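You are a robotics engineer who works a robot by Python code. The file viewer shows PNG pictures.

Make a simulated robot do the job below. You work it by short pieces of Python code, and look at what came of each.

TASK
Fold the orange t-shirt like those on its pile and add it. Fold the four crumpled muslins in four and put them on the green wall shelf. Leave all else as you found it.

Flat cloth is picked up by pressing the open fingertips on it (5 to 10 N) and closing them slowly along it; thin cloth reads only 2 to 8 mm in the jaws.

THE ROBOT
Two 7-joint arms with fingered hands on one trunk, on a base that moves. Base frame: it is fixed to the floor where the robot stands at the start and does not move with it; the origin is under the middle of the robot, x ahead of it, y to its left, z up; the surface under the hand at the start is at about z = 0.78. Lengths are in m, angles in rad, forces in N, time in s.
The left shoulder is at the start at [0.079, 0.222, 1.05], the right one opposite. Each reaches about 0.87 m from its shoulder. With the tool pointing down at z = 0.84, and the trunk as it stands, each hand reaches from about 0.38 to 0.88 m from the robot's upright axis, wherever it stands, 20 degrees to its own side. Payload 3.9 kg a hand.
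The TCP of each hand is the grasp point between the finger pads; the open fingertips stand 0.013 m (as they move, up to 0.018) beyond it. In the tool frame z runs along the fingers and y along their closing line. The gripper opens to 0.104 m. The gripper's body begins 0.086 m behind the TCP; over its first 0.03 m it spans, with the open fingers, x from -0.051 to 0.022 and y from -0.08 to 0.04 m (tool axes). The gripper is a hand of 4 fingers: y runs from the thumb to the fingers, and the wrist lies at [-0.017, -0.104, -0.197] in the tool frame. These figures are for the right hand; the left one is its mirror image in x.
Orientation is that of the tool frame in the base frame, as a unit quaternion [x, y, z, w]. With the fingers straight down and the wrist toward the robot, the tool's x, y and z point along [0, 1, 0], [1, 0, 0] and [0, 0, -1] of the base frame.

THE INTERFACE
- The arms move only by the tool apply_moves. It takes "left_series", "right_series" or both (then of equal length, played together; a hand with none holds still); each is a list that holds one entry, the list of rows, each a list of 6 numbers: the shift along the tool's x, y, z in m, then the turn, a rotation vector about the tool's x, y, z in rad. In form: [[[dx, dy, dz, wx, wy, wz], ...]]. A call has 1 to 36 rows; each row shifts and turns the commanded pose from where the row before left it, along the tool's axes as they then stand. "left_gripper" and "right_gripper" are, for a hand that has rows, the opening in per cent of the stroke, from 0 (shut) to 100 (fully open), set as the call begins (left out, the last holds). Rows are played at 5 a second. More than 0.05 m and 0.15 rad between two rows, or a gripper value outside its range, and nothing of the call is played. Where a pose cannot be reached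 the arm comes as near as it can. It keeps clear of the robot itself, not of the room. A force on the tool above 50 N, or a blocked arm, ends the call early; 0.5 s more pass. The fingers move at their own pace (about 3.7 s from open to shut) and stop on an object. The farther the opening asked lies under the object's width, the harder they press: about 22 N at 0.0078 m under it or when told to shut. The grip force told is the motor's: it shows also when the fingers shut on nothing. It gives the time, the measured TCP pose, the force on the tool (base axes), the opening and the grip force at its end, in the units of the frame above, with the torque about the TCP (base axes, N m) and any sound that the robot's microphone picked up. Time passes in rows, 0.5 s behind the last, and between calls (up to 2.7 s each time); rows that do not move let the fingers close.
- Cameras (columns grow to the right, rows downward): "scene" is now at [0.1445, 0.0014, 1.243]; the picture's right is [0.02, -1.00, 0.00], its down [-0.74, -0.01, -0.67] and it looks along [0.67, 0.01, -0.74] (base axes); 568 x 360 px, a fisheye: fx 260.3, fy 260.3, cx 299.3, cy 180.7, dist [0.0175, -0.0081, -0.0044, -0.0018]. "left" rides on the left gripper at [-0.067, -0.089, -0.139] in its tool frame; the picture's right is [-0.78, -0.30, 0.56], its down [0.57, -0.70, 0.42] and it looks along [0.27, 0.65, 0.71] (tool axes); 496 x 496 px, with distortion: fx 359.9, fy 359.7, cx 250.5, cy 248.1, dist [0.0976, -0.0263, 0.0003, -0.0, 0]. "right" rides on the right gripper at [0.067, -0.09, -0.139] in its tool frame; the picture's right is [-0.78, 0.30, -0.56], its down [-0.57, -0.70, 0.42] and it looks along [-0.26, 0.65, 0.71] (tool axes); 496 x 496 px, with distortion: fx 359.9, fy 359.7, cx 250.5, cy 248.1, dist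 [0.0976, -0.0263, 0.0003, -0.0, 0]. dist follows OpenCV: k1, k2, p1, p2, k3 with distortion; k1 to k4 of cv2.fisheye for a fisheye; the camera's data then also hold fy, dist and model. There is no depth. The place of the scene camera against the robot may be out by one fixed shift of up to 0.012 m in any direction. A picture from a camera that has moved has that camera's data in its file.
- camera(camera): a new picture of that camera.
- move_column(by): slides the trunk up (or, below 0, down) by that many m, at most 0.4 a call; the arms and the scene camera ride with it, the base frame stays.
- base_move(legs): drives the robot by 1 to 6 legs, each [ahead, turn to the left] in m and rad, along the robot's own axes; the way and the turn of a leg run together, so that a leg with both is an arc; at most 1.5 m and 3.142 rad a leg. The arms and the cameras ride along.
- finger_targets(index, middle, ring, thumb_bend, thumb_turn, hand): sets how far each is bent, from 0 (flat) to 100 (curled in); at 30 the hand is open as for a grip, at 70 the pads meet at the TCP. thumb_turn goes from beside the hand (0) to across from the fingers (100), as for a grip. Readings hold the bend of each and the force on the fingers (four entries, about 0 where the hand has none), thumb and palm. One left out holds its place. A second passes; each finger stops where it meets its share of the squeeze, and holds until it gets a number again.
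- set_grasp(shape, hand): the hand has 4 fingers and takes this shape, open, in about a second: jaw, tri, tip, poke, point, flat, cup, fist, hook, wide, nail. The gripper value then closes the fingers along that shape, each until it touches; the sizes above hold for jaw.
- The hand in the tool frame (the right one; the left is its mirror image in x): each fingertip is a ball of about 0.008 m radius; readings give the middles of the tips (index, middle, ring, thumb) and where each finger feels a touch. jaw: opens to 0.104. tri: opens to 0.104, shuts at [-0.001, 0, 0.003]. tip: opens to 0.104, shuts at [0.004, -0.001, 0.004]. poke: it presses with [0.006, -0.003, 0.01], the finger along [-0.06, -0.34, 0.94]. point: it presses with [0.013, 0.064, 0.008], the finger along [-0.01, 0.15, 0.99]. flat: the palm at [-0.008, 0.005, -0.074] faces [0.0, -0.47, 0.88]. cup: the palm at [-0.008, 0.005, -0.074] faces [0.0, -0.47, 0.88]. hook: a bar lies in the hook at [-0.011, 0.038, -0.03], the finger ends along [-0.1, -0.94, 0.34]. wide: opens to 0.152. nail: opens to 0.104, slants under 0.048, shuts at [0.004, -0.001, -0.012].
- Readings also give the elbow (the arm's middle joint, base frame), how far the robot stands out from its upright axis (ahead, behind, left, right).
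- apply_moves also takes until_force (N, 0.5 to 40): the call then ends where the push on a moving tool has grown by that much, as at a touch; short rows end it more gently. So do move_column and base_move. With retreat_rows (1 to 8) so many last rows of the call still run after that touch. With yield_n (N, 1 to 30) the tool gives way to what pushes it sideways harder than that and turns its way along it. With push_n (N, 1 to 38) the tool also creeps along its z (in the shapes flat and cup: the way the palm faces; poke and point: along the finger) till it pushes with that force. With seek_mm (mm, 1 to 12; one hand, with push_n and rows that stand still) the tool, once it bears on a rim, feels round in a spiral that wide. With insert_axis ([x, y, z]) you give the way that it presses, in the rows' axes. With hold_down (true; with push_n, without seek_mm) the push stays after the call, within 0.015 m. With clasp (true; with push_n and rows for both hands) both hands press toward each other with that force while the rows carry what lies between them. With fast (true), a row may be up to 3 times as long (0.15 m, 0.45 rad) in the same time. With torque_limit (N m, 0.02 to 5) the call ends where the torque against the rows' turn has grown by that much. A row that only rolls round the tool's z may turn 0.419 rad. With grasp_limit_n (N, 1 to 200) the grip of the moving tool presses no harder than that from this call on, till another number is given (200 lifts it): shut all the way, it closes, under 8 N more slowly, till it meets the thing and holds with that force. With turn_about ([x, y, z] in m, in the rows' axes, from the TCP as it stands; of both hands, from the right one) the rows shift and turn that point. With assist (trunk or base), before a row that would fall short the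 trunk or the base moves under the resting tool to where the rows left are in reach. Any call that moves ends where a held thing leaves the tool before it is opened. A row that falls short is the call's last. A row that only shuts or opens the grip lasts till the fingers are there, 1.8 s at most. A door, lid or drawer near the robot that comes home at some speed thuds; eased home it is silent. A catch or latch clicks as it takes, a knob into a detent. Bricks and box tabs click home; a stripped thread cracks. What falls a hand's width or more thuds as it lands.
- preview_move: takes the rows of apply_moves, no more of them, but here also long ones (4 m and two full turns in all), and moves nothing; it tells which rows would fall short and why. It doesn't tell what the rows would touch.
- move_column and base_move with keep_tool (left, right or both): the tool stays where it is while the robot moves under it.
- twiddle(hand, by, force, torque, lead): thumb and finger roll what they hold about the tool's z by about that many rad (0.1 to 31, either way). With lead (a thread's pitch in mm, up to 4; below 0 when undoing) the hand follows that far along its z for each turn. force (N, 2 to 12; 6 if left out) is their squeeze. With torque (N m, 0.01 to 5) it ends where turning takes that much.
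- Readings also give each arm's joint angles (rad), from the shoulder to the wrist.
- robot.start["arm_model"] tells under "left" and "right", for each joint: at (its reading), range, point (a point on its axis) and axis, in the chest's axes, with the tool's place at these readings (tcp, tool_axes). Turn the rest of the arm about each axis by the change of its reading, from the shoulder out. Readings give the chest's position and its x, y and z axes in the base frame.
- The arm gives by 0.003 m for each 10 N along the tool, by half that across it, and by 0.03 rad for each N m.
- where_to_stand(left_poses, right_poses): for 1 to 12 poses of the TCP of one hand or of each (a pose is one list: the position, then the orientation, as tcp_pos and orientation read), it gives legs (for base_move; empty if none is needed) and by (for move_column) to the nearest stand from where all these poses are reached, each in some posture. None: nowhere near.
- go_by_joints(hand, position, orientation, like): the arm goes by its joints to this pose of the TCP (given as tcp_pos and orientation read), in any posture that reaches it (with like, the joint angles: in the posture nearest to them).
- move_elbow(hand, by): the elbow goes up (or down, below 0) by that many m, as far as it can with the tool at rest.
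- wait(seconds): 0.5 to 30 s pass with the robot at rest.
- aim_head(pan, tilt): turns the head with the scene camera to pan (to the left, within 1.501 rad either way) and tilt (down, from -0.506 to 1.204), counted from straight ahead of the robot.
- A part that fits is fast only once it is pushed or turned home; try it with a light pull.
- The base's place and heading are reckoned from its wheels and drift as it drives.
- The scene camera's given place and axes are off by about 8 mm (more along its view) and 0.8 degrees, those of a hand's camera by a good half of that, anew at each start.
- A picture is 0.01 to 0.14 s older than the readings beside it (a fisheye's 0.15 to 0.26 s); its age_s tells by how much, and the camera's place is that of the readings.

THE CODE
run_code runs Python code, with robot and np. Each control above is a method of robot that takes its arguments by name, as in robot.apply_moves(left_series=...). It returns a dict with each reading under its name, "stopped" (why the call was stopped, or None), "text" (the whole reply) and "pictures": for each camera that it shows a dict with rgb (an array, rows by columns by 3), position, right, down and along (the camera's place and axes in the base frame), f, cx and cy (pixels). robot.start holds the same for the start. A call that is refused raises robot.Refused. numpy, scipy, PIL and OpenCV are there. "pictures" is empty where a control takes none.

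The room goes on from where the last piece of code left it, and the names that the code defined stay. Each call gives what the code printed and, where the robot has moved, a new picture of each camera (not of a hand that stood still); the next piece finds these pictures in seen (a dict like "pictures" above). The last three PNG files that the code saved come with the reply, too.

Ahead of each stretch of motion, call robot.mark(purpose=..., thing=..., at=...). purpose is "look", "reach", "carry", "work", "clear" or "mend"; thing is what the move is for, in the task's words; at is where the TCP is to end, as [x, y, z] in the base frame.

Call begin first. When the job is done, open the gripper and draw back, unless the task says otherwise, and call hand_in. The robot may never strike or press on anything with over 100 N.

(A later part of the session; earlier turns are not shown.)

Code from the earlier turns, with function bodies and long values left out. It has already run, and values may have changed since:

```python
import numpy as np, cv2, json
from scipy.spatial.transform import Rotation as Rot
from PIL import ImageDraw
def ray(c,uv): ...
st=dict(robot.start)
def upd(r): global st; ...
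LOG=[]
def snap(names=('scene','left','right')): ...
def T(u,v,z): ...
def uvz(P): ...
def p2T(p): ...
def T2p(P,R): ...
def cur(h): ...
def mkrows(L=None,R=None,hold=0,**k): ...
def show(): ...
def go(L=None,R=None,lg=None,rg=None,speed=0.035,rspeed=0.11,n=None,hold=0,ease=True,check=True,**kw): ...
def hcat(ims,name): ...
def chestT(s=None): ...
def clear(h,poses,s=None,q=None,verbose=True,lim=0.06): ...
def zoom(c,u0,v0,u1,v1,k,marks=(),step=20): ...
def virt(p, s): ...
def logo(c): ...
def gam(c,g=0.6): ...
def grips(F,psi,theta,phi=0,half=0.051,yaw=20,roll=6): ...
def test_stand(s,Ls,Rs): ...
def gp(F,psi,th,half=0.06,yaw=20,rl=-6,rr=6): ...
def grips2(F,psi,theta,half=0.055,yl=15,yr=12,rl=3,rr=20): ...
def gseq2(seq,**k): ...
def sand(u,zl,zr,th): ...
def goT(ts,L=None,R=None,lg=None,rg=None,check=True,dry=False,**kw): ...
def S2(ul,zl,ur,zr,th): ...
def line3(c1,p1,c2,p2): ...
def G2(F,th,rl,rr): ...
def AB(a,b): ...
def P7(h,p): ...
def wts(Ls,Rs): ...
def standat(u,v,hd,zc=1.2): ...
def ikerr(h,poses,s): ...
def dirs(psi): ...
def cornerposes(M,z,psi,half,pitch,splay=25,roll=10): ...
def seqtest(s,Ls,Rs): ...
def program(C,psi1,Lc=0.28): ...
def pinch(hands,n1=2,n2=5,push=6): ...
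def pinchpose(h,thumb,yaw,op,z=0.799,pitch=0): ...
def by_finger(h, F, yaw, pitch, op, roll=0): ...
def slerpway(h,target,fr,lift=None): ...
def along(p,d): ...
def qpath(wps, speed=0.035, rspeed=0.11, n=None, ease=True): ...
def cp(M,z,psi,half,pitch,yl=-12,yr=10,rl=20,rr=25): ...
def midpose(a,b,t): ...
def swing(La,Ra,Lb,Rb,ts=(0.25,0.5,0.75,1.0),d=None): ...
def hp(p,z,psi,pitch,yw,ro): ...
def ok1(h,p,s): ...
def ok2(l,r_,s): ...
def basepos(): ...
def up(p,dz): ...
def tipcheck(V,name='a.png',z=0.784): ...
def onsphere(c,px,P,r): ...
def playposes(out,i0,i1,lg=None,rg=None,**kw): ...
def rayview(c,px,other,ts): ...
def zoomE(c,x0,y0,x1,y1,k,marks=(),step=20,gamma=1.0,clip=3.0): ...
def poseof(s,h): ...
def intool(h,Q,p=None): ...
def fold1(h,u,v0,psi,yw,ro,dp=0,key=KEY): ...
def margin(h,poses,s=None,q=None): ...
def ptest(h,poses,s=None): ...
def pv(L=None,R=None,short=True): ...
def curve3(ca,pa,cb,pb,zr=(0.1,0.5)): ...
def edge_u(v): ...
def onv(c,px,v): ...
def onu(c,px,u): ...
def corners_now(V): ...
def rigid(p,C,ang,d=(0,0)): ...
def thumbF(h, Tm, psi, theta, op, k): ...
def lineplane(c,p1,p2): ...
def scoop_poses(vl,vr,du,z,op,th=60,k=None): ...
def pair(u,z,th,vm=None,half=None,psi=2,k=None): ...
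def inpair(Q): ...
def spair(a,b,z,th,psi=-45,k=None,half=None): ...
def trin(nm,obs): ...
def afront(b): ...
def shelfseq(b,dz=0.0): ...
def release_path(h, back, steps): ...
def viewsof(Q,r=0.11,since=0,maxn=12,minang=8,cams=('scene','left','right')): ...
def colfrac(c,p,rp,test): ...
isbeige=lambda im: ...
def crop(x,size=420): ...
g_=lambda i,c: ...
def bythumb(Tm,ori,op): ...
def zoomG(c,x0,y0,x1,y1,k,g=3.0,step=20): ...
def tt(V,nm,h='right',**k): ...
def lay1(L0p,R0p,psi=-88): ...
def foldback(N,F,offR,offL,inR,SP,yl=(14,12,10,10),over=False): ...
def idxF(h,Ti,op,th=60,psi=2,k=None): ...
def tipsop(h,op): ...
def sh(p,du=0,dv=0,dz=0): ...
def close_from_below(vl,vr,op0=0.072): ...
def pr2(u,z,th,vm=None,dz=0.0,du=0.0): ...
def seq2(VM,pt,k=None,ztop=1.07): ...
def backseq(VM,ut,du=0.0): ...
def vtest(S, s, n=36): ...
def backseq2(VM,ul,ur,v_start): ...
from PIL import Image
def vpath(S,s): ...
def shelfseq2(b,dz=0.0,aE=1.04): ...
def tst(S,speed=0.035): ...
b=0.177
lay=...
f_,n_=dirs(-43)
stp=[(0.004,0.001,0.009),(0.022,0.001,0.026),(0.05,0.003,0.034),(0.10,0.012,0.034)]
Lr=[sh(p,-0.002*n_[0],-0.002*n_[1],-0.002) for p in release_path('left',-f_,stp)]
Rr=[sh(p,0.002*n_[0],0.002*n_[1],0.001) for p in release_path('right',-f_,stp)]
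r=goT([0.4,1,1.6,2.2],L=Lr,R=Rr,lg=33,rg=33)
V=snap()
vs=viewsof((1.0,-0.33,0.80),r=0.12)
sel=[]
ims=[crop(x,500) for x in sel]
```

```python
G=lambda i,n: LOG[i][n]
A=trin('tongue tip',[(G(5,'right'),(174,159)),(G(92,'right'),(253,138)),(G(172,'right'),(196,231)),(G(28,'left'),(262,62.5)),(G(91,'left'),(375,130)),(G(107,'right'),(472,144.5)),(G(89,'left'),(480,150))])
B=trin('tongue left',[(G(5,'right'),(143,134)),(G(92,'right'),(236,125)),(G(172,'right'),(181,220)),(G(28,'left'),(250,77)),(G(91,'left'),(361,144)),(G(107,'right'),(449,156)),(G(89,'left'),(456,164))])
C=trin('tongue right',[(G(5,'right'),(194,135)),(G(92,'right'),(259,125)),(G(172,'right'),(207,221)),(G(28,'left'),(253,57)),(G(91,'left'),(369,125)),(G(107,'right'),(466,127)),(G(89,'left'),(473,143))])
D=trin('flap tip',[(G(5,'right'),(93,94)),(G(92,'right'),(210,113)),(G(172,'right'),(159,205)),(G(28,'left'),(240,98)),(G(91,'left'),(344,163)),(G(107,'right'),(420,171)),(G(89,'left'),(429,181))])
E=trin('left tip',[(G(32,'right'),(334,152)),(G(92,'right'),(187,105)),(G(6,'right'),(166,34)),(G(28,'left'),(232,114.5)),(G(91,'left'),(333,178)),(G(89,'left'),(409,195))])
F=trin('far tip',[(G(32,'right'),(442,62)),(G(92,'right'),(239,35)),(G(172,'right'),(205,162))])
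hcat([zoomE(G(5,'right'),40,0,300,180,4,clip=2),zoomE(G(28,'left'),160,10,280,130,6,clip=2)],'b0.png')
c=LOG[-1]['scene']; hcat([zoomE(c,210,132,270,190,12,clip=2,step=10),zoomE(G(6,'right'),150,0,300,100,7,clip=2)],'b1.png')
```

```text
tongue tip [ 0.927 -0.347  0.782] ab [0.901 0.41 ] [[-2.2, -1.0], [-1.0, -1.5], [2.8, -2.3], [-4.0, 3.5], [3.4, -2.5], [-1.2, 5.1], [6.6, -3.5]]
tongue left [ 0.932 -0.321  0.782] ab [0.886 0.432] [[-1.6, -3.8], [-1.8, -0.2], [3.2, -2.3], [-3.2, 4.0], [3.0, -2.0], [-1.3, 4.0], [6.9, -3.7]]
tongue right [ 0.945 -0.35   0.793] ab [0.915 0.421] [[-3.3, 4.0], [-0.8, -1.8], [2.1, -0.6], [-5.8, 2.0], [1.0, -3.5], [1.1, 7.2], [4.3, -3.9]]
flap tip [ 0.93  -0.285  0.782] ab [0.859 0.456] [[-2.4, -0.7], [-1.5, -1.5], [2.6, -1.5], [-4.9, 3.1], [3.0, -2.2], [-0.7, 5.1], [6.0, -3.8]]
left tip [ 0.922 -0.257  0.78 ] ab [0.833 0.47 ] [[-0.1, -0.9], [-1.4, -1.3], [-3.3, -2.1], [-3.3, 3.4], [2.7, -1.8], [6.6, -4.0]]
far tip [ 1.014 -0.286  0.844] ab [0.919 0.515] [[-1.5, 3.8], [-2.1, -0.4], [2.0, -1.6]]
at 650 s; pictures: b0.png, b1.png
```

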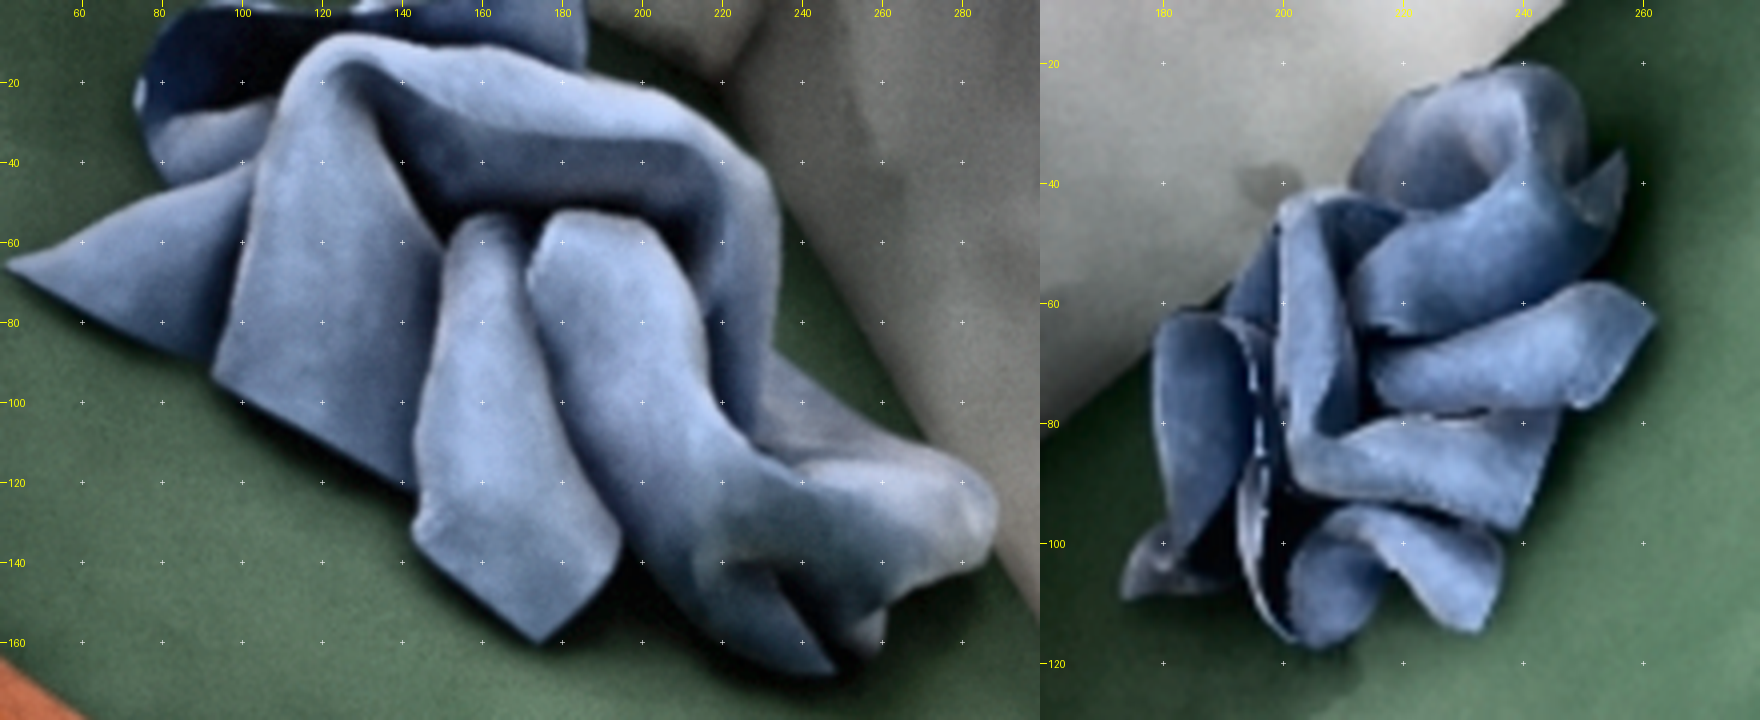

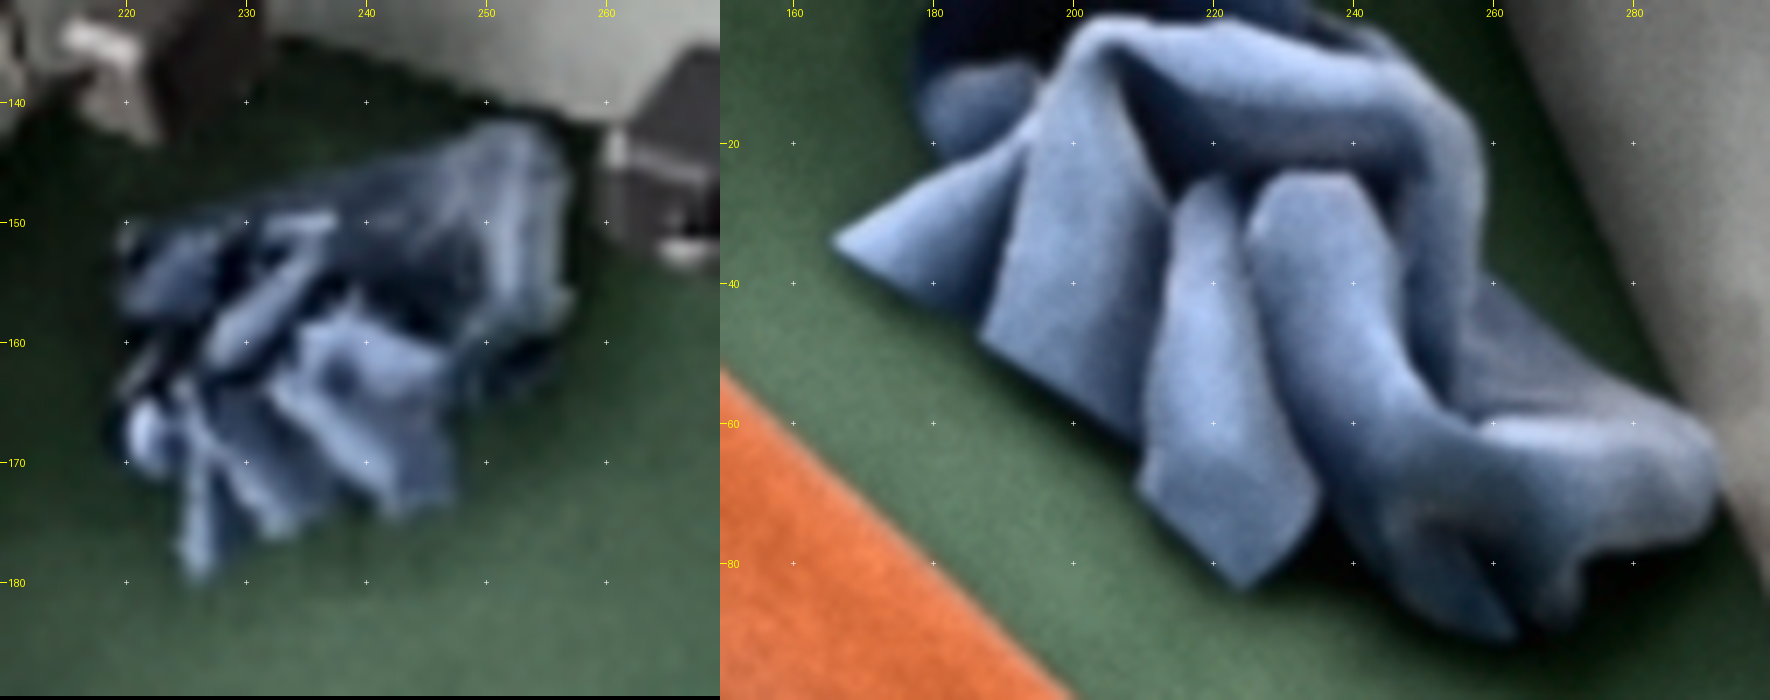

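```python
Q=(1.0,-0.26,0.83)
vs=viewsof(Q,r=0.07)
sel=[]
for x in sorted(vs,key=lambda x:x[2]):
    c=LOG[x[0]][x[1]]
    p,rp=x[3],x[4]; H_,W_=c['rgb'].shape[:2]
    im=c['rgb'][int(max(p[1]-rp,0)):int(min(p[1]+rp,H_)),int(max(p[0]-rp,0)):int(min(p[0]+rp,W_))].astype(int)
    fr=((im[...,2]>im[...,0]*1.25+3)&(im[...,2]>im[...,1]*1.05)).mean()
    if fr<0.22: continue
    if any(np.linalg.norm(c['position']-LOG[y[0]][y[1]]['position'])<0.09 for y in sel): continue
    sel.append(x); print(x[0],x[1],round(x[2],2),np.round(uvz(c['position']),2),round(fr,2))
    if len(sel)>=12: break
def cropG(x,size=480,g=0.55):
    c=dict(LOG[x[0]][x[1]]); H_,W_=c['rgb'].shape[:2]; p,rp=x[3],x[4]
    x0,y0,x1,y1=int(max(p[0]-rp,0)),int(max(p[1]-rp,0)),int(min(p[0]+rp,W_)),int(min(p[1]+rp,H_))
    a=c['rgb'].astype(float); m=np.percentile(a[y0:y1,x0:x1],99); c['rgb']=(255*np.clip(a/m,0,1)**g).astype(np.uint8)
    im=zoom(c,x0,y0,x1,y1,size/(2*rp),step=20 if rp>50 else 10); ImageDraw.Draw(im).text((5,im.height-20),'%d %s'%(x[0],x[1]),fill=(255,0,0)); return im
ims=[cropG(x,480,0.8) for x in sel]
for k in range(3):
    if ims[4*k:4*k+4]: hcat(ims[4*k:4*k+4],'b%d.png'%k)
```

```text
32 left 0.39 [ 0.66 -0.18  1.01] 0.37
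85 left 0.49 [ 0.56 -0.19  1.04] 0.32
172 right 0.56 [ 0.5  -0.47  0.98] 0.27
89 left 0.59 [ 0.42 -0.16  0.87] 0.33
99 left 0.59 [ 0.52 -0.    1.05] 0.23
158 left 0.59 [ 0.45 -0.19  1.05] 0.27
91 left 0.64 [ 0.38 -0.18  0.95] 0.34
25 left 0.65 [ 0.46 -0.22  1.18] 0.32
35 right 0.65 [ 0.44 -0.09  1.12] 0.22
79 right 0.68 [ 0.34 -0.39  0.91] 0.34
153 right 0.73 [ 0.42 -0.31  1.28] 0.24
77 right 0.73 [ 0.28 -0.4   0.81] 0.39
at 650 s; pictures: b0.png, b1.png, b2.png
```

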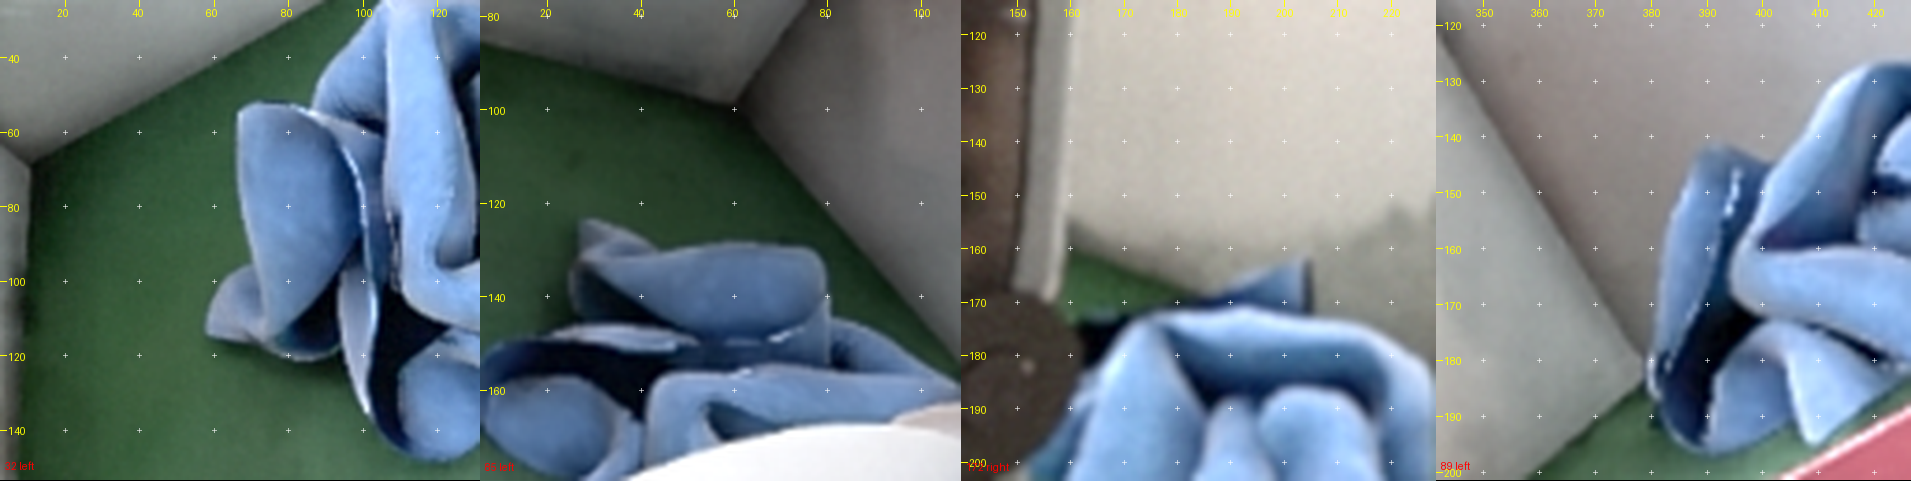

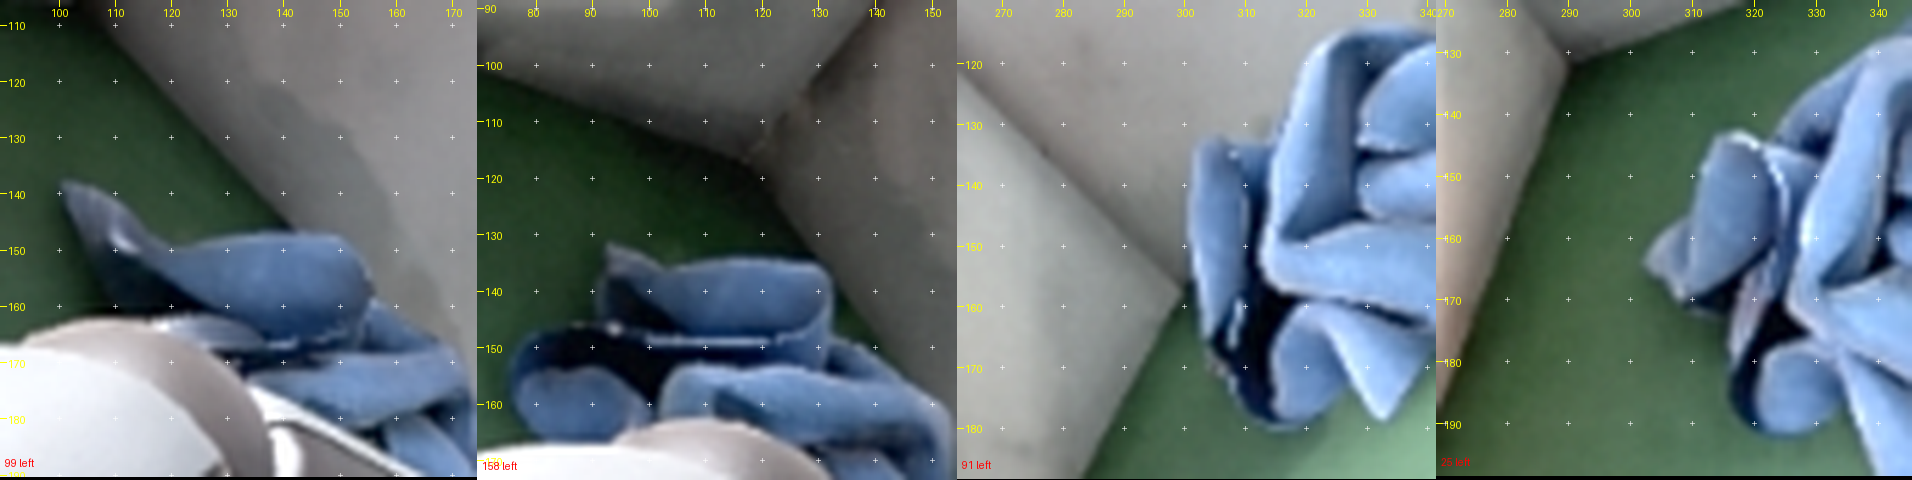

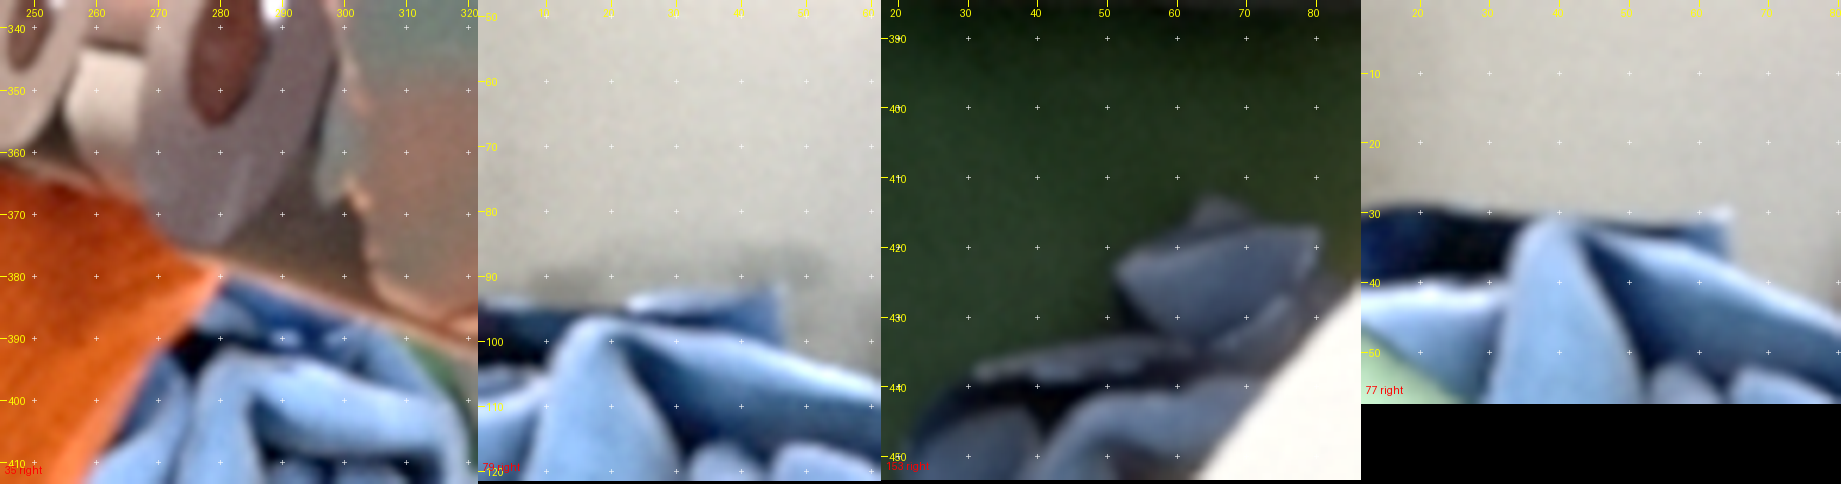

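```python
print({k:v for k,v in st.items() if 'stand' in k or 'out' in k})
P1=trin('right pointed',[(G(5,'right'),(247,167)),(G(92,'right'),(285,132)),(G(172,'right'),(238,238)),(G(6,'right'),(263,91)),(G(87,'right'),(290,448))])
P2=trin('right 2nd',[(G(5,'right'),(257,163)),(G(172,'right'),(246,238)),(G(6,'right'),(270,89)),(G(87,'right'),(301,446))])
P3=trin('far corner',[(G(85,'left'),(27,123.5)),(G(32,'left'),(58,114)),(G(99,'left'),(100.5,138)),(G(158,'left'),(93,131.5)),(G(25,'left'),(302,164))])
for i,n in [(5,'right'),(6,'right'),(92,'right'),(172,'right'),(107,'right'),(87,'right'),(28,'left')]:
    pass
A=trin('tongue tip R',[(G(5,'right'),(174,159)),(G(92,'right'),(253,138)),(G(172,'right'),(196,231)),(G(6,'right'),(224,83.5)),(G(87,'right'),(252,441))])
C=trin('tongue right R',[(G(5,'right'),(194,135)),(G(92,'right'),(259,125)),(G(172,'right'),(207,221)),(G(6,'right'),(235,70))])
B=trin('tongue left R',[(G(5,'right'),(143,134)),(G(92,'right'),(236,125)),(G(172,'right'),(181,220)),(G(6,'right'),(209,69)),(G(87,'right'),(240,428))])
```

```text
{'stands out': [0.68, 0.24, 0.52, 0.33], "left joints allow a turn about the tool's z of": [0.175, -0.349], "right joints allow a turn about the tool's z of": [0.698, -5.76]}
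right pointed [ 0.969 -0.395  0.79 ] ab [0.964 0.406] [[-2.0, 0.8], [-0.5, -0.7], [3.0, -1.5], [-0.5, -1.0], [-0.9, 2.7]]
right 2nd [ 1.    -0.402  0.783] ab [0.991 0.422] [[-1.9, -1.0], [3.7, -0.2], [-0.2, -1.3], [-2.3, 1.7]]
far corner [ 1.081 -0.25   0.778] ab [0.941 0.587] [[7.5, 0.8], [-0.4, 2.5], [-1.5, 0.8], [1.6, -0.7], [-0.7, 2.8]]
tongue tip R [ 0.928 -0.348  0.781] ab [0.903 0.41 ] [[-1.2, 0.4], [-0.7, -1.0], [3.4, -1.4], [-0.6, -0.5], [-1.7, 2.5]]
tongue right R [ 0.942 -0.35   0.796] ab [0.913 0.419] [[-2.6, 3.5], [0.4, -1.9], [2.2, -1.5], [-1.6, 1.3]]
tongue left R [ 0.931 -0.322  0.781] ab [0.886 0.43 ] [[-0.9, -1.0], [-1.0, 1.3], [3.5, -1.2], [-0.5, -1.0], [-1.4, 1.4]]
at 650 s; pictures: none, as the robot has not moved
```

```python
print(robot.start['chest position'],basepos())
u0,v0,hd=basepos()
def stA(ahead,zc,dh=0): return standat(u0+ahead*np.cos(np.radians(hd)),v0+ahead*np.sin(np.radians(hd)),hd+dh,zc)
for yaw in (35,45):
  for pitch in (45,52):
    g=bythumb((0.942,-0.344,0.789),(yaw,pitch,0),0.031)
    pre=bythumb((0.90,-0.385,0.80),(yaw,pitch,0),0.031)
    for ahead in (0.05,0.10,0.14):
        print(yaw,pitch,ahead,[ptest('right',[g],stA(ahead,zc))[0][:28] for zc in (1.10,1.15,1.20)])
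clear('right',[g],stA(0.1,1.15),q=[0.5,0.3,-0.3,1.0,0,0.5,0])
```

```text
[0.0002, -0.0, 1.0479] [  0.122  -0.263 -20.741]
35 45 0.05 [' the arm is stretched; short', ' the arm is stretched; short', ' the arm would meet the robo']
35 45 0.1 ['ok', ' the arm is stretched; short', ' the arm would meet the robo']
35 45 0.14 ['ok', 'ok', ' the arm would meet the robo']
35 52 0.05 [' the arm is stretched; short', ' the arm would meet the robo', ' joint 7 at its end (1 is at']
35 52 0.1 ['ok', ' the arm would meet the robo', ' joint 7 at its end (1 is at']
35 52 0.14 ['ok', ' the arm would meet the robo', ' joint 7 at its end (1 is at']
45 45 0.05 [' the arm is stretched; short', ' the arm is stretched; short', ' the arm is stretched; short']
45 45 0.1 ['ok', ' the arm is stretched; short', ' the arm is stretched; short']
45 45 0.14 ['ok', 'ok', ' the arm is stretched; short']
45 52 0.05 [' the arm is stretched; short', ' the arm is stretched; short', ' the arm is stretched; short']
45 52 0.1 [' the arm is stretched; short', ' the arm is stretched; short', ' the arm is stretched; short']
45 52 0.14 ['ok', 'ok', ' the arm is stretched; short']
right ikerr 0.031 {'table': (0.027, 'wrist', 0)}
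at 650 s; pictures: scene
```

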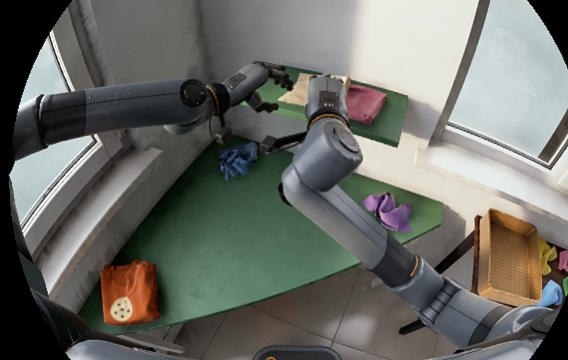

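```python
rows=[]
for i,d in enumerate(LOG):
    s=d['st']
    if 'chest position' in s:
        q=uvz(np.array(s['chest position'])); rows.append((i,round(q[0],2),round(q[1],2),round(q[2],2),s.get('stands out')))
last=None
for r_ in rows:
    if last is None or abs(r_[1]-last[1])+abs(r_[3]-last[3])>0.04: print(r_); last=r_
print(min(r_[4][0] for r_ in rows if r_[4]), robot.start['stands out'])
c0=robot.start['pictures']['scene']
Image.fromarray(np.vstack([c0['rgb'][200:],LOG[-1]['scene']['rgb'][200:]])).resize((1136,640),Image.LANCZOS).save('s.png')
d=ray(LOG[-1]['scene'],[(298,346)])[0]; print(d/np.linalg.norm(d),LOG[-1]['scene']['position'],st['chest position'])
```

```text
(0, np.float64(0.0), np.float64(-0.0), np.float64(1.2), [0.63, 0.24, 0.51, 0.45])
(2, np.float64(0.06), np.float64(-0.25), np.float64(1.2), [0.54, 0.24, 0.49, 0.42])
(5, np.float64(0.01), np.float64(-0.25), np.float64(1.2), [0.85, 0.24, 0.3, 0.32])
(12, np.float64(0.18), np.float64(-0.25), np.float64(1.2), [0.59, 0.24, 0.56, 0.5])
(24, np.float64(0.01), np.float64(-0.25), np.float64(1.2), [0.6, 0.24, 0.49, 0.53])
(32, np.float64(0.08), np.float64(-0.24), np.float64(1.2), [0.73, 0.24, 0.29, 0.44])
(49, np.float64(0.02), np.float64(-0.26), np.float64(1.2), [0.59, 0.24, 0.46, 0.5])
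(92, np.float64(0.11), np.float64(-0.26), np.float64(1.2), [0.55, 0.24, 0.58, 0.29])
(97, np.float64(0.02), np.float64(-0.23), np.float64(1.2), [0.62, 0.24, 0.54, 0.42])
(143, np.float64(0.02), np.float64(-0.23), np.float64(1.36), [0.52, 0.24, 0.38, 0.35])
(144, np.float64(0.12), np.float64(-0.26), np.float64(1.36), [0.52, 0.24, 0.38, 0.35])
(148, np.float64(0.03), np.float64(-0.23), np.float64(1.36), [0.65, 0.24, 0.46, 0.34])
(149, np.float64(0.02), np.float64(-0.23), np.float64(1.19), [0.65, 0.24, 0.46, 0.34])
(169, np.float64(0.02), np.float64(-0.23), np.float64(1.31), [0.49, 0.24, 0.39, 0.49])
(179, np.float64(0.12), np.float64(-0.26), np.float64(1.31), [0.55, 0.24, 0.52, 0.35])
0.41 [0.63, 0.24, 0.51, 0.45]
[ 0.0678 -0.0051 -0.9977] [ 0.3441 -0.1978  1.5051] [0.204, -0.2039, 1.3143]
at 650 s; pictures: s.png
```

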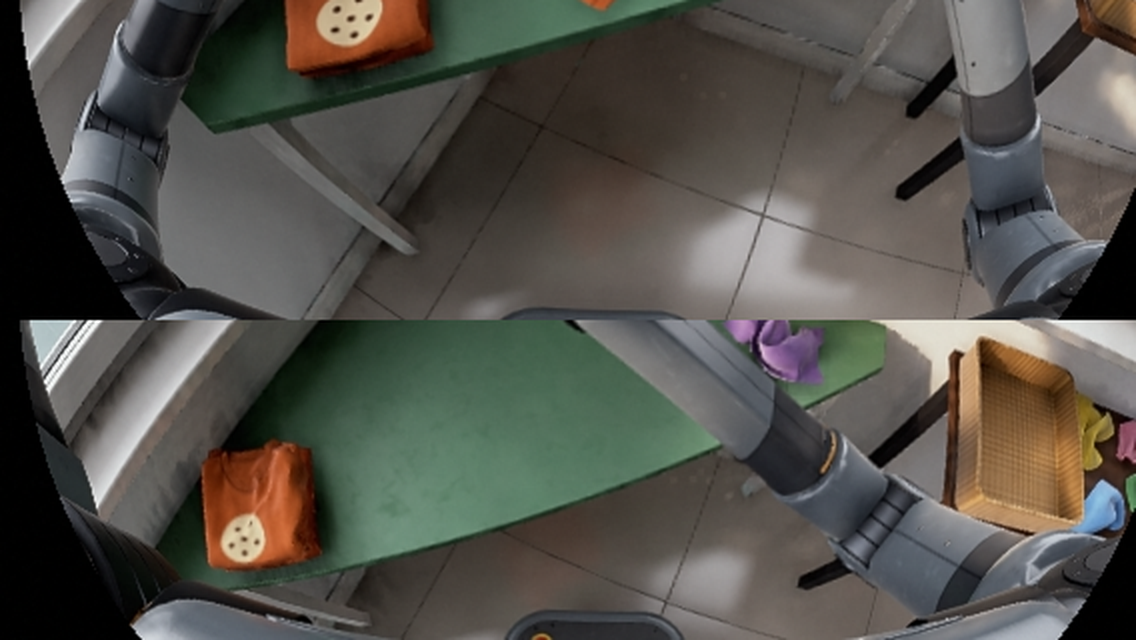

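```python
def arcstand(legs,zc,start=None):
    u,v,h=basepos() if start is None else start; h=np.radians(h)
    for a,t in legs:
        if abs(t)<1e-6: u+=a*np.cos(h); v+=a*np.sin(h)
        else: u+=a/t*(np.sin(h+t)-np.sin(h)); v+=-a/t*(np.cos(h+t)-np.cos(h)); h+=t
    return standat(u,v,np.degrees(h),zc),np.round([u,v,np.degrees(h)],3)
def ride(p,s):
    P,R=p2T(p); c,Rc=chestT(); c2,Rc2=chestT(s); M=Rc2@Rc.T
    return T2p(c2+M@(P-c),M@R)
for legs,zc in (([[0.06,0.42]],1.13),([[0.06,0.42]],1.16),([[0.07,0.5]],1.16),([[0.07,0.5]],1.19)):
    s,bp=arcstand(legs,zc)
    g=bythumb((0.945,-0.340,0.789),(42,48,0),0.031); pre=bythumb((0.86,-0.42,0.83),(38,48,0),0.031)
    mid=[0.76,-0.38,0.93,15,48,0]
    print(legs,zc,bp,pv(R=[virt(x,s) for x in (mid,pre,g)]),margin('right',[mid,pre,g],s))
    for h in('left','right'):
        print(np.round(ride(cur(h),s),3)); clear(h,[ride(cur(h),s)],s,lim=0.12)
```

```text
[[0.06, 0.42]] 1.13 [ 0.181 -0.272  3.323] ['every row is in reach'] (np.float64(0.0), np.float64(0.35), np.float64(0.006))
[  0.809  -0.181   1.017 -40.66   47.     -1.296]
left ikerr 0.000 {'lsill': (0.091, 'wrist', 0)}
[ 0.784 -0.257  1.022 -4.693 46.968  6.336]
right ikerr 0.000 {'shelf': (0.096, 'finger', 0), 'table': (0.038, 'elbow', 0)}
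[[0.06, 0.42]] 1.16 [ 0.181 -0.272  3.323] ['every row is in reach'] (np.float64(0.0), np.float64(0.43), np.float64(0.006))
[  0.809  -0.181   1.047 -40.66   47.     -1.296]
left ikerr 0.000 {'lsill': (0.108, 'wrist', 0)}
[ 0.784 -0.257  1.052 -4.693 46.968  6.336]
right ikerr 0.000 {'shelf': (0.085, 'finger', 0), 'table': (0.068, 'elbow', 0)}
[[0.07, 0.5]] 1.16 [ 0.191 -0.271  7.907] ['every row is in reach'] (np.float64(0.0), np.float64(0.36), np.float64(0.004))
[  0.81   -0.129   1.047 -36.076  47.     -1.296]
left ikerr 0.000 {'lsill': (0.094, 'wrist', 0)}
[ 0.791 -0.208  1.052 -0.11  46.968  6.336]
right ikerr 0.000 {'shelf': (0.111, 'finger', 0), 'table': (0.065, 'elbow', 0)}
[[0.07, 0.5]] 1.19 [ 0.191 -0.271  7.907] ['every row is in reach'] (np.float64(0.0), np.float64(0.45), np.float64(0.004))
[  0.81   -0.129   1.077 -36.076  47.     -1.296]
left ikerr 0.000 {'lsill': (0.116, 'wrist', 0)}
[ 0.791 -0.208  1.082 -0.11  46.968  6.336]
right ikerr 0.000 {'shelf': (0.109, 'finger', 0), 'table': (0.095, 'elbow', 0)}
at 650 s; pictures: scene
```

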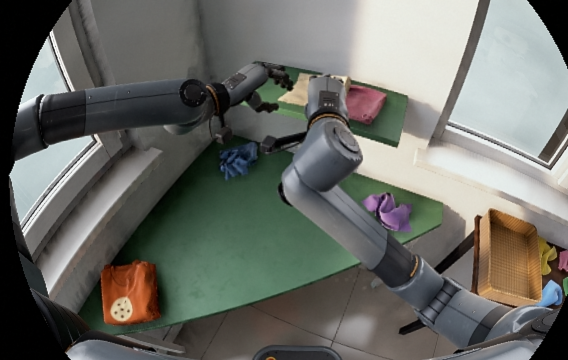

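```python
for i in range(147,172):
    s=LOG[i]['st']
    print(i,'L',np.round(poseof(s,'left') if True else 0,3).tolist() if 0 else np.round(T2p(np.array(s['left_tcp_pos']),Rot.from_quat(s['left_orientation']).as_matrix()),3).round(2).tolist(),np.round(s['left_joint angles'],1).tolist(),s['left_opening'],'| R',np.round(T2p(np.array(s['right_tcp_pos']),Rot.from_quat(s['right_orientation']).as_matrix()),2).tolist(),np.round(s['right_joint angles'],1).tolist())
s,bp=arcstand([[0.07,0.5]],1.19)
clear('right',[mid,pre,g],s,lim=0.1)
```

```text
147 L [0.66, -0.51, 1.2, -63.73, 46.03, -1.98] [0.6, 0.8, -0.9, 2.0, 0.0, -0.4, 0.9] 0.0341 | R [0.61, -0.57, 1.2, -29.54, 46.23, 7.43] [0.0, 0.2, -0.6, 2.2, -0.7, -0.9, 0.9]
148 L [0.57, -0.47, 1.2, -63.88, 45.97, -2.03] [0.6, 0.8, -0.9, 2.0, 0.0, -0.4, 0.9] 0.0341 | R [0.52, -0.53, 1.2, -29.54, 46.23, 7.43] [0.0, 0.2, -0.6, 2.2, -0.7, -0.9, 0.9]
149 L [0.57, -0.47, 1.03, -63.93, 46.01, -1.89] [0.6, 0.8, -0.9, 2.0, 0.0, -0.4, 0.9] 0.0341 | R [0.52, -0.53, 1.03, -29.63, 46.22, 7.65] [0.0, 0.2, -0.6, 2.2, -0.7, -0.9, 0.9]
150 L [0.58, -0.13, 0.97, -9.95, 0.12, -85.06] [0.5, 1.8, -1.4, 2.1, 1.1, 0.8, 1.7] 0.0338 | R [0.67, -0.6, 0.87, 11.72, 49.6, -0.11] [0.5, 0.5, -0.6, 1.2, -0.2, 0.2, 0.8]
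151 L [0.58, -0.13, 0.97, -10.0, 0.06, -85.0] [0.5, 1.8, -1.4, 2.1, 1.1, 0.8, 1.7] 0.0338 | R [0.75, -0.58, 0.85, 12.11, 50.3, 0.24] [0.8, 0.2, -0.6, 0.5, -0.1, 0.5, 0.7]
152 L [0.58, -0.13, 0.97, -10.07, 0.12, -84.95] [0.5, 1.8, -1.4, 2.1, 1.1, 0.8, 1.7] 0.0338 | R [0.75, -0.58, 0.84, 12.46, 50.0, -0.39] [0.8, 0.2, -0.6, 0.5, -0.1, 0.5, 0.7]
153 L [0.58, -0.13, 0.97, -10.07, 0.12, -84.95] [0.5, 1.8, -1.4, 2.1, 1.1, 0.8, 1.7] 0.0338 | R [0.6, -0.35, 1.23, 11.47, 44.93, 0.14] [1.2, 0.7, -0.9, 2.1, 0.3, -1.1, 1.1]
154 L [0.58, -0.13, 0.97, -10.07, 0.12, -84.95] [0.5, 1.8, -1.4, 2.1, 1.1, 0.8, 1.7] 0.0338 | R [0.6, -0.35, 1.23, 11.47, 44.93, 0.14] [1.2, 0.7, -0.9, 2.1, 0.3, -1.1, 1.1]
155 L [0.56, -0.14, 0.97, -5.1, -0.02, -85.02] [0.5, 1.8, -1.4, 2.2, 1.3, 0.8, 1.4] 0.0338 | R [0.62, -0.32, 1.24, 92.24, 40.88, 0.1] [1.5, 0.4, -0.5, 0.8, 2.3, -1.5, -1.1]
156 L [0.56, -0.14, 0.97, -5.1, -0.02, -85.02] [0.5, 1.8, -1.4, 2.2, 1.3, 0.8, 1.4] 0.0338 | R [0.62, -0.32, 1.24, 92.24, 40.88, 0.1] [1.5, 0.4, -0.5, 0.8, 2.3, -1.5, -1.1]
157 L [0.55, -0.27, 0.97, 11.87, -0.3, -85.08] [0.7, 1.5, -1.3, 2.4, 2.4, 0.9, 0.4] 0.0338 | R [0.62, -0.32, 1.24, 92.11, 40.89, 0.15] [1.5, 0.4, -0.5, 0.8, 2.3, -1.5, -1.0]
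158 L [0.56, -0.3, 0.96, 11.87, -0.44, -85.16] [0.7, 1.4, -1.3, 2.4, 2.4, 0.9, 0.4] 0.0338 | R [0.62, -0.32, 1.24, 92.11, 40.89, 0.15] [1.5, 0.4, -0.5, 0.8, 2.3, -1.5, -1.0]
159 L [0.57, -0.3, 0.97, 12.19, -0.26, -84.78] [0.7, 1.4, -1.3, 2.3, 2.4, 0.9, 0.4] 0.0 | R [0.62, -0.32, 1.24, 92.11, 40.89, 0.15] [1.5, 0.4, -0.5, 0.8, 2.3, -1.5, -1.0]
160 L [0.7, -0.27, 1.1, -80.78, 34.96, -4.14] [1.0, 1.3, -0.8, 1.6, 2.5, -0.8, -1.0] 0.0 | R [0.43, -0.28, 1.1, -75.65, 46.71, 46.64] [0.6, -0.1, -1.3, 1.9, -1.2, -2.0, 1.6]
161 L [0.71, -0.51, 0.88, -67.47, 38.6, -10.98] [1.0, 0.5, -0.9, 1.0, 2.3, -0.4, -1.1] 0.0 | R [0.44, -0.52, 0.88, -61.11, 55.58, 29.96] [0.2, 0.7, -1.1, 1.8, -1.3, -1.5, 2.2]
162 L [0.74, -0.33, 0.8, -75.1, 38.5, -7.83] [0.8, 0.6, -0.6, 0.7, 2.4, -1.0, -1.6] 0.0 | R [0.47, -0.31, 0.8, -63.05, 49.12, 27.27] [0.2, -0.0, -1.3, 1.2, -1.3, -1.7, 2.2]
163 L [0.74, -0.31, 0.81, -75.08, 38.37, -7.91] [0.8, 0.6, -0.6, 0.7, 2.4, -1.0, -1.6] 0.0 | R [0.47, -0.31, 0.8, -63.03, 49.13, 27.07] [0.2, -0.0, -1.3, 1.2, -1.3, -1.7, 2.2]
164 L [0.42, -0.34, 0.78, -29.34, 61.0, 10.14] [-0.3, 0.4, -1.0, 1.9, 1.3, 1.0, -1.4] 0.0572 | R [0.42, -0.42, 0.78, 22.24, 61.57, -0.65] [0.6, 0.9, -1.7, 1.5, -1.9, -1.1, 2.9]
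165 L [0.45, -0.33, 0.75, -27.75, 61.35, 9.14] [-0.2, 0.4, -1.0, 1.8, 1.3, 1.0, -1.3] 0.0714 | R [0.45, -0.41, 0.75, 22.21, 61.49, -0.81] [0.6, 0.8, -1.7, 1.4, -1.9, -1.1, 2.9]
166 L [0.44, -0.32, 0.79, -29.56, 60.6, 10.59] [-0.3, 0.4, -0.9, 2.0, 1.3, 0.9, -1.4] 0.015 | R [0.45, -0.42, 0.79, 22.03, 61.73, -0.59] [0.6, 0.9, -1.6, 1.5, -1.8, -1.0, 2.9]
167 L [0.45, -0.33, 0.8, -28.2, 60.77, 9.52] [-0.3, 0.4, -0.9, 2.0, 1.3, 0.9, -1.4] 0.0395 | R [0.45, -0.42, 0.79, 22.03, 61.73, -0.59] [0.6, 0.9, -1.6, 1.5, -1.8, -1.0, 2.9]
168 L [0.45, -0.32, 0.79, -28.17, 61.18, 9.56] [-0.3, 0.4, -0.9, 2.0, 1.3, 1.0, -1.4] 0.0 | R [0.45, -0.42, 0.79, 22.03, 61.73, -0.59] [0.6, 0.9, -1.6, 1.5, -1.8, -1.0, 2.9]
169 L [0.44, -0.32, 0.92, -28.3, 61.13, 9.63] [-0.3, 0.4, -0.9, 2.0, 1.3, 1.0, -1.4] 0.0 | R [0.45, -0.42, 0.92, 22.05, 61.55, -0.54] [0.6, 0.9, -1.6, 1.5, -1.8, -1.0, 2.8]
170 L [0.42, -0.39, 1.07, -14.57, 28.63, -9.25] [-0.1, 0.2, -0.7, 2.5, 2.6, 1.3, -2.4] 0.0 | R [0.43, -0.48, 1.07, 12.87, 27.64, 12.14] [1.0, 1.6, -1.6, 2.2, -1.1, -0.2, 2.7]
171 L [0.64, -0.39, 0.87, -14.01, 28.5, -10.15] [0.2, 0.3, -0.4, 1.6, 2.8, 0.6, -2.2] 0.0 | R [0.65, -0.48, 0.88, 12.99, 27.36, 12.21] [0.6, 0.4, -0.8, 0.9, -1.0, 0.3, 1.8]
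right ikerr 0.000 {'backwall': (0.093, 'wrist', 2), 'table': (0.004, 'wrist', 2)}
at 650 s; pictures: none, as the robot has not moved
```

```python
robot.mark(purpose='reach',thing='blue muslin',at=list(T(0.945,-0.338,0.806)))
r=upd(robot.base_move(legs=[[0.07,0.5]])); print(r['stopped'],basepos())
V0=snap()
r=upd(robot.move_column(by=-0.124)); print(r['stopped']); show()
V=snap()
Image.fromarray(V0['scene']['rgb']).resize((1136,720),Image.LANCZOS).save('s0.png')
Image.fromarray(V['scene']['rgb']).resize((1136,720),Image.LANCZOS).save('s.png')
```

```text
None [ 0.19  -0.267  8.308]
None
left [  0.8068  -0.125    1.0786 -35.6939  47.0898  -1.245 ] F [0.9, 0.3, 0.7] open 0.0346 grip 0.1 ff [0.0, 0.1, 0.1, 0.0, 0.1, 0.1] elb [0.385 0.203 1.28 ] q [1.583, 1.344, -1.648, 2.07, 2.501, 0.297, -0.737]
right [ 0.7887 -0.204   1.0824  0.304  47.0182  6.3507] F [0.4, -0.4, -0.1] open 0.0335 grip 0.0 ff [0.0, 0.1, 0.1, 0.0, 0.0, 0.1] elb [ 0.444 -0.492  0.94 ] q [0.436, 0.222, -0.735, 1.991, -0.709, -1.234, 1.045]
clock 653.9 chest [0.2729, -0.1867, 1.1904] base [0.272, -0.1829, 0.505]
at 654 s; pictures: scene, right, left, s0.png, s.png
```

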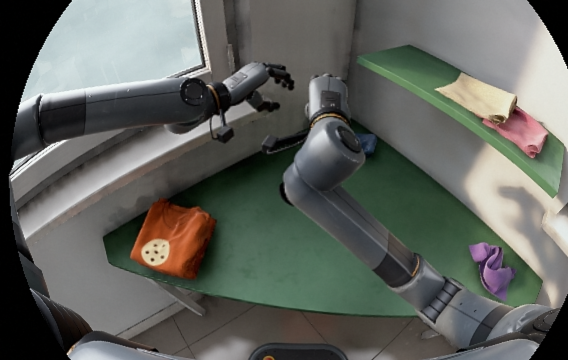

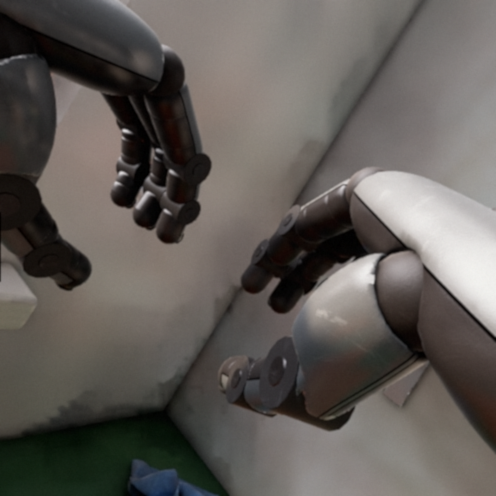

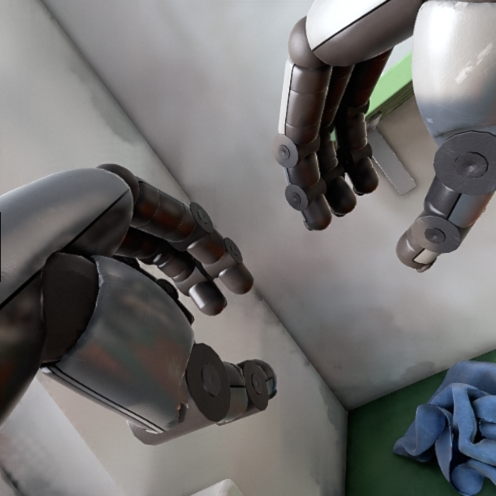

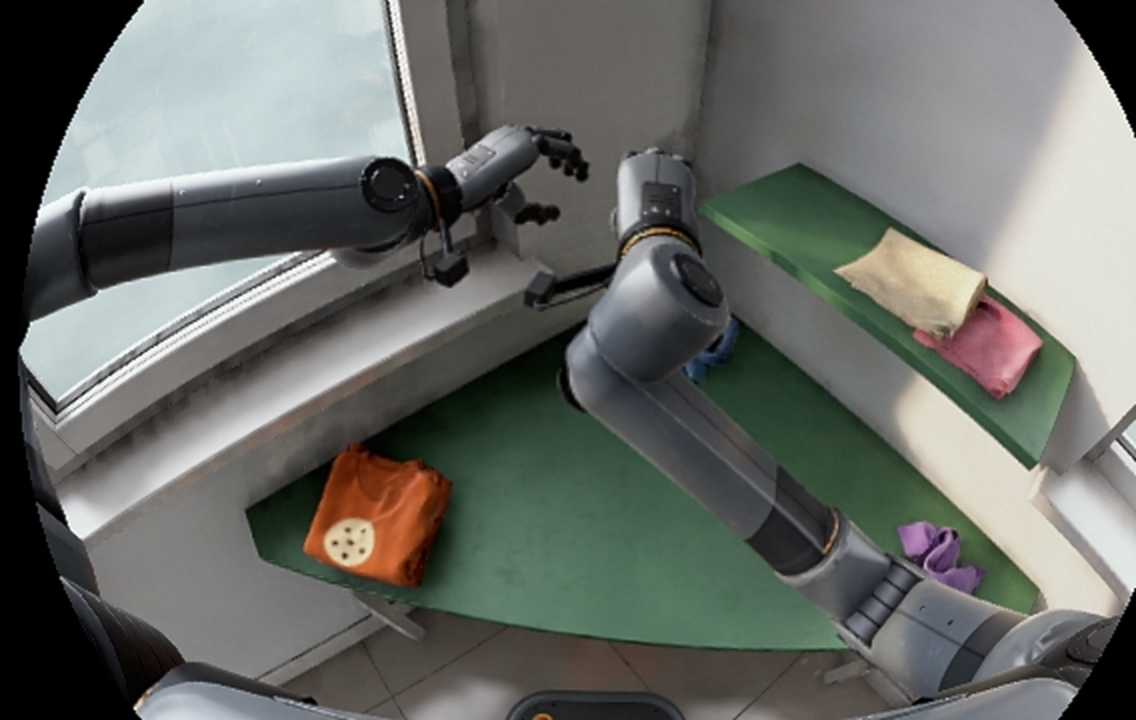

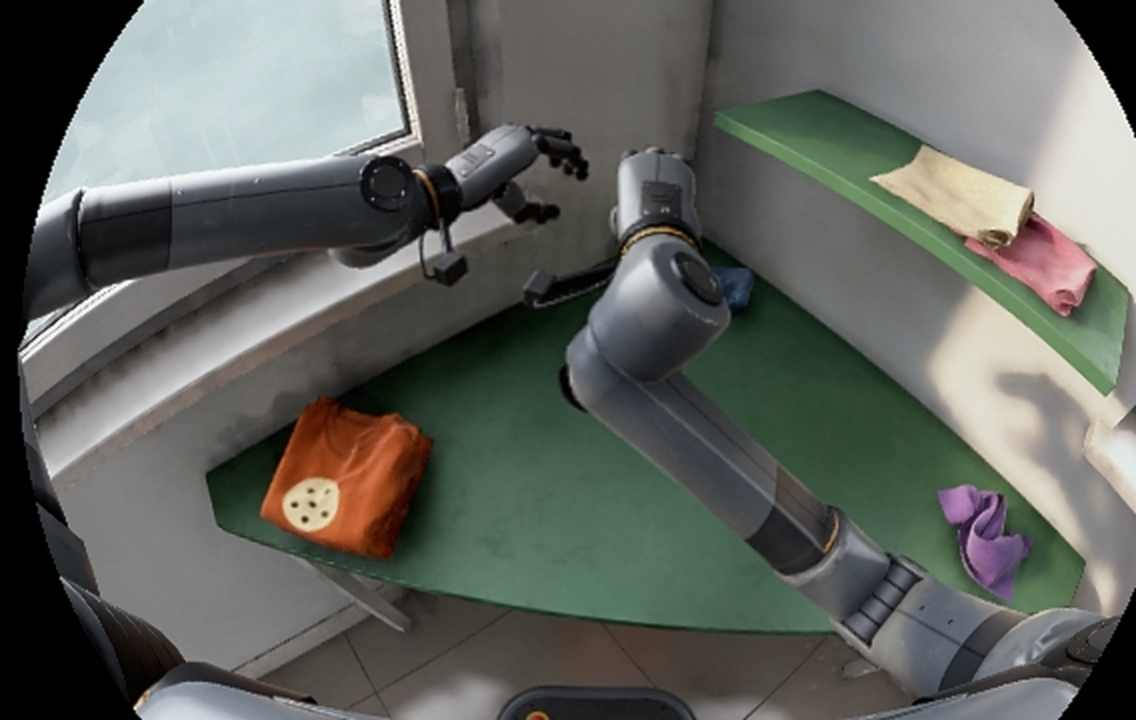

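```python
REAR=standat(0.024,-0.226,-21,1.19)
Lw=virt([0.56,-0.14,0.99,-5,0,-85],REAR); print(np.round(Lw,3))
pre=bythumb((0.893,-0.388,0.803),(40,42,0),0.031); g=bythumb((0.947,-0.340,0.789),(40,42,0),0.031)
mid=[0.80,-0.33,0.95,18,44,2]
Lm=midpose(cur('left'),Lw,0.5)
a,out=mkrows([Lm,Lw],[mid,pre],speed=0.035)
print([l[:200] for l in robot.preview_move(**a)['text'].split('\n') if 'fingertips' not in l],len(out['left']))
q,_=clear('left',out['left'],lim=0.1); print(np.round(q,2))
q,_=clear('right',list(out['right'])+[g],lim=0.1); print(np.round(q,2))
```

```text
[  0.615   0.066   0.991  24.261   0.016 -85.009]
['every row is in reach'] 16
left ikerr 0.000 {'leftwall': (0.078, 'knuckle', 15), 'lsill': (0.035, 'knuckle', 12)}
[ 0.6   1.88 -1.48  2.27  1.3   0.79  1.45]
right ikerr 0.000 {'shelf': (0.071, 'knuckle', 5), 'backwall': (0.096, 'wrist', 16), 'bracket': (0.099, 'knuckle', 12), 'table': (0.027, 'wrist', 16)}
[ 0.56  0.46 -0.61  0.84 -0.31  0.36  0.97]
at 654 s; pictures: scene
```

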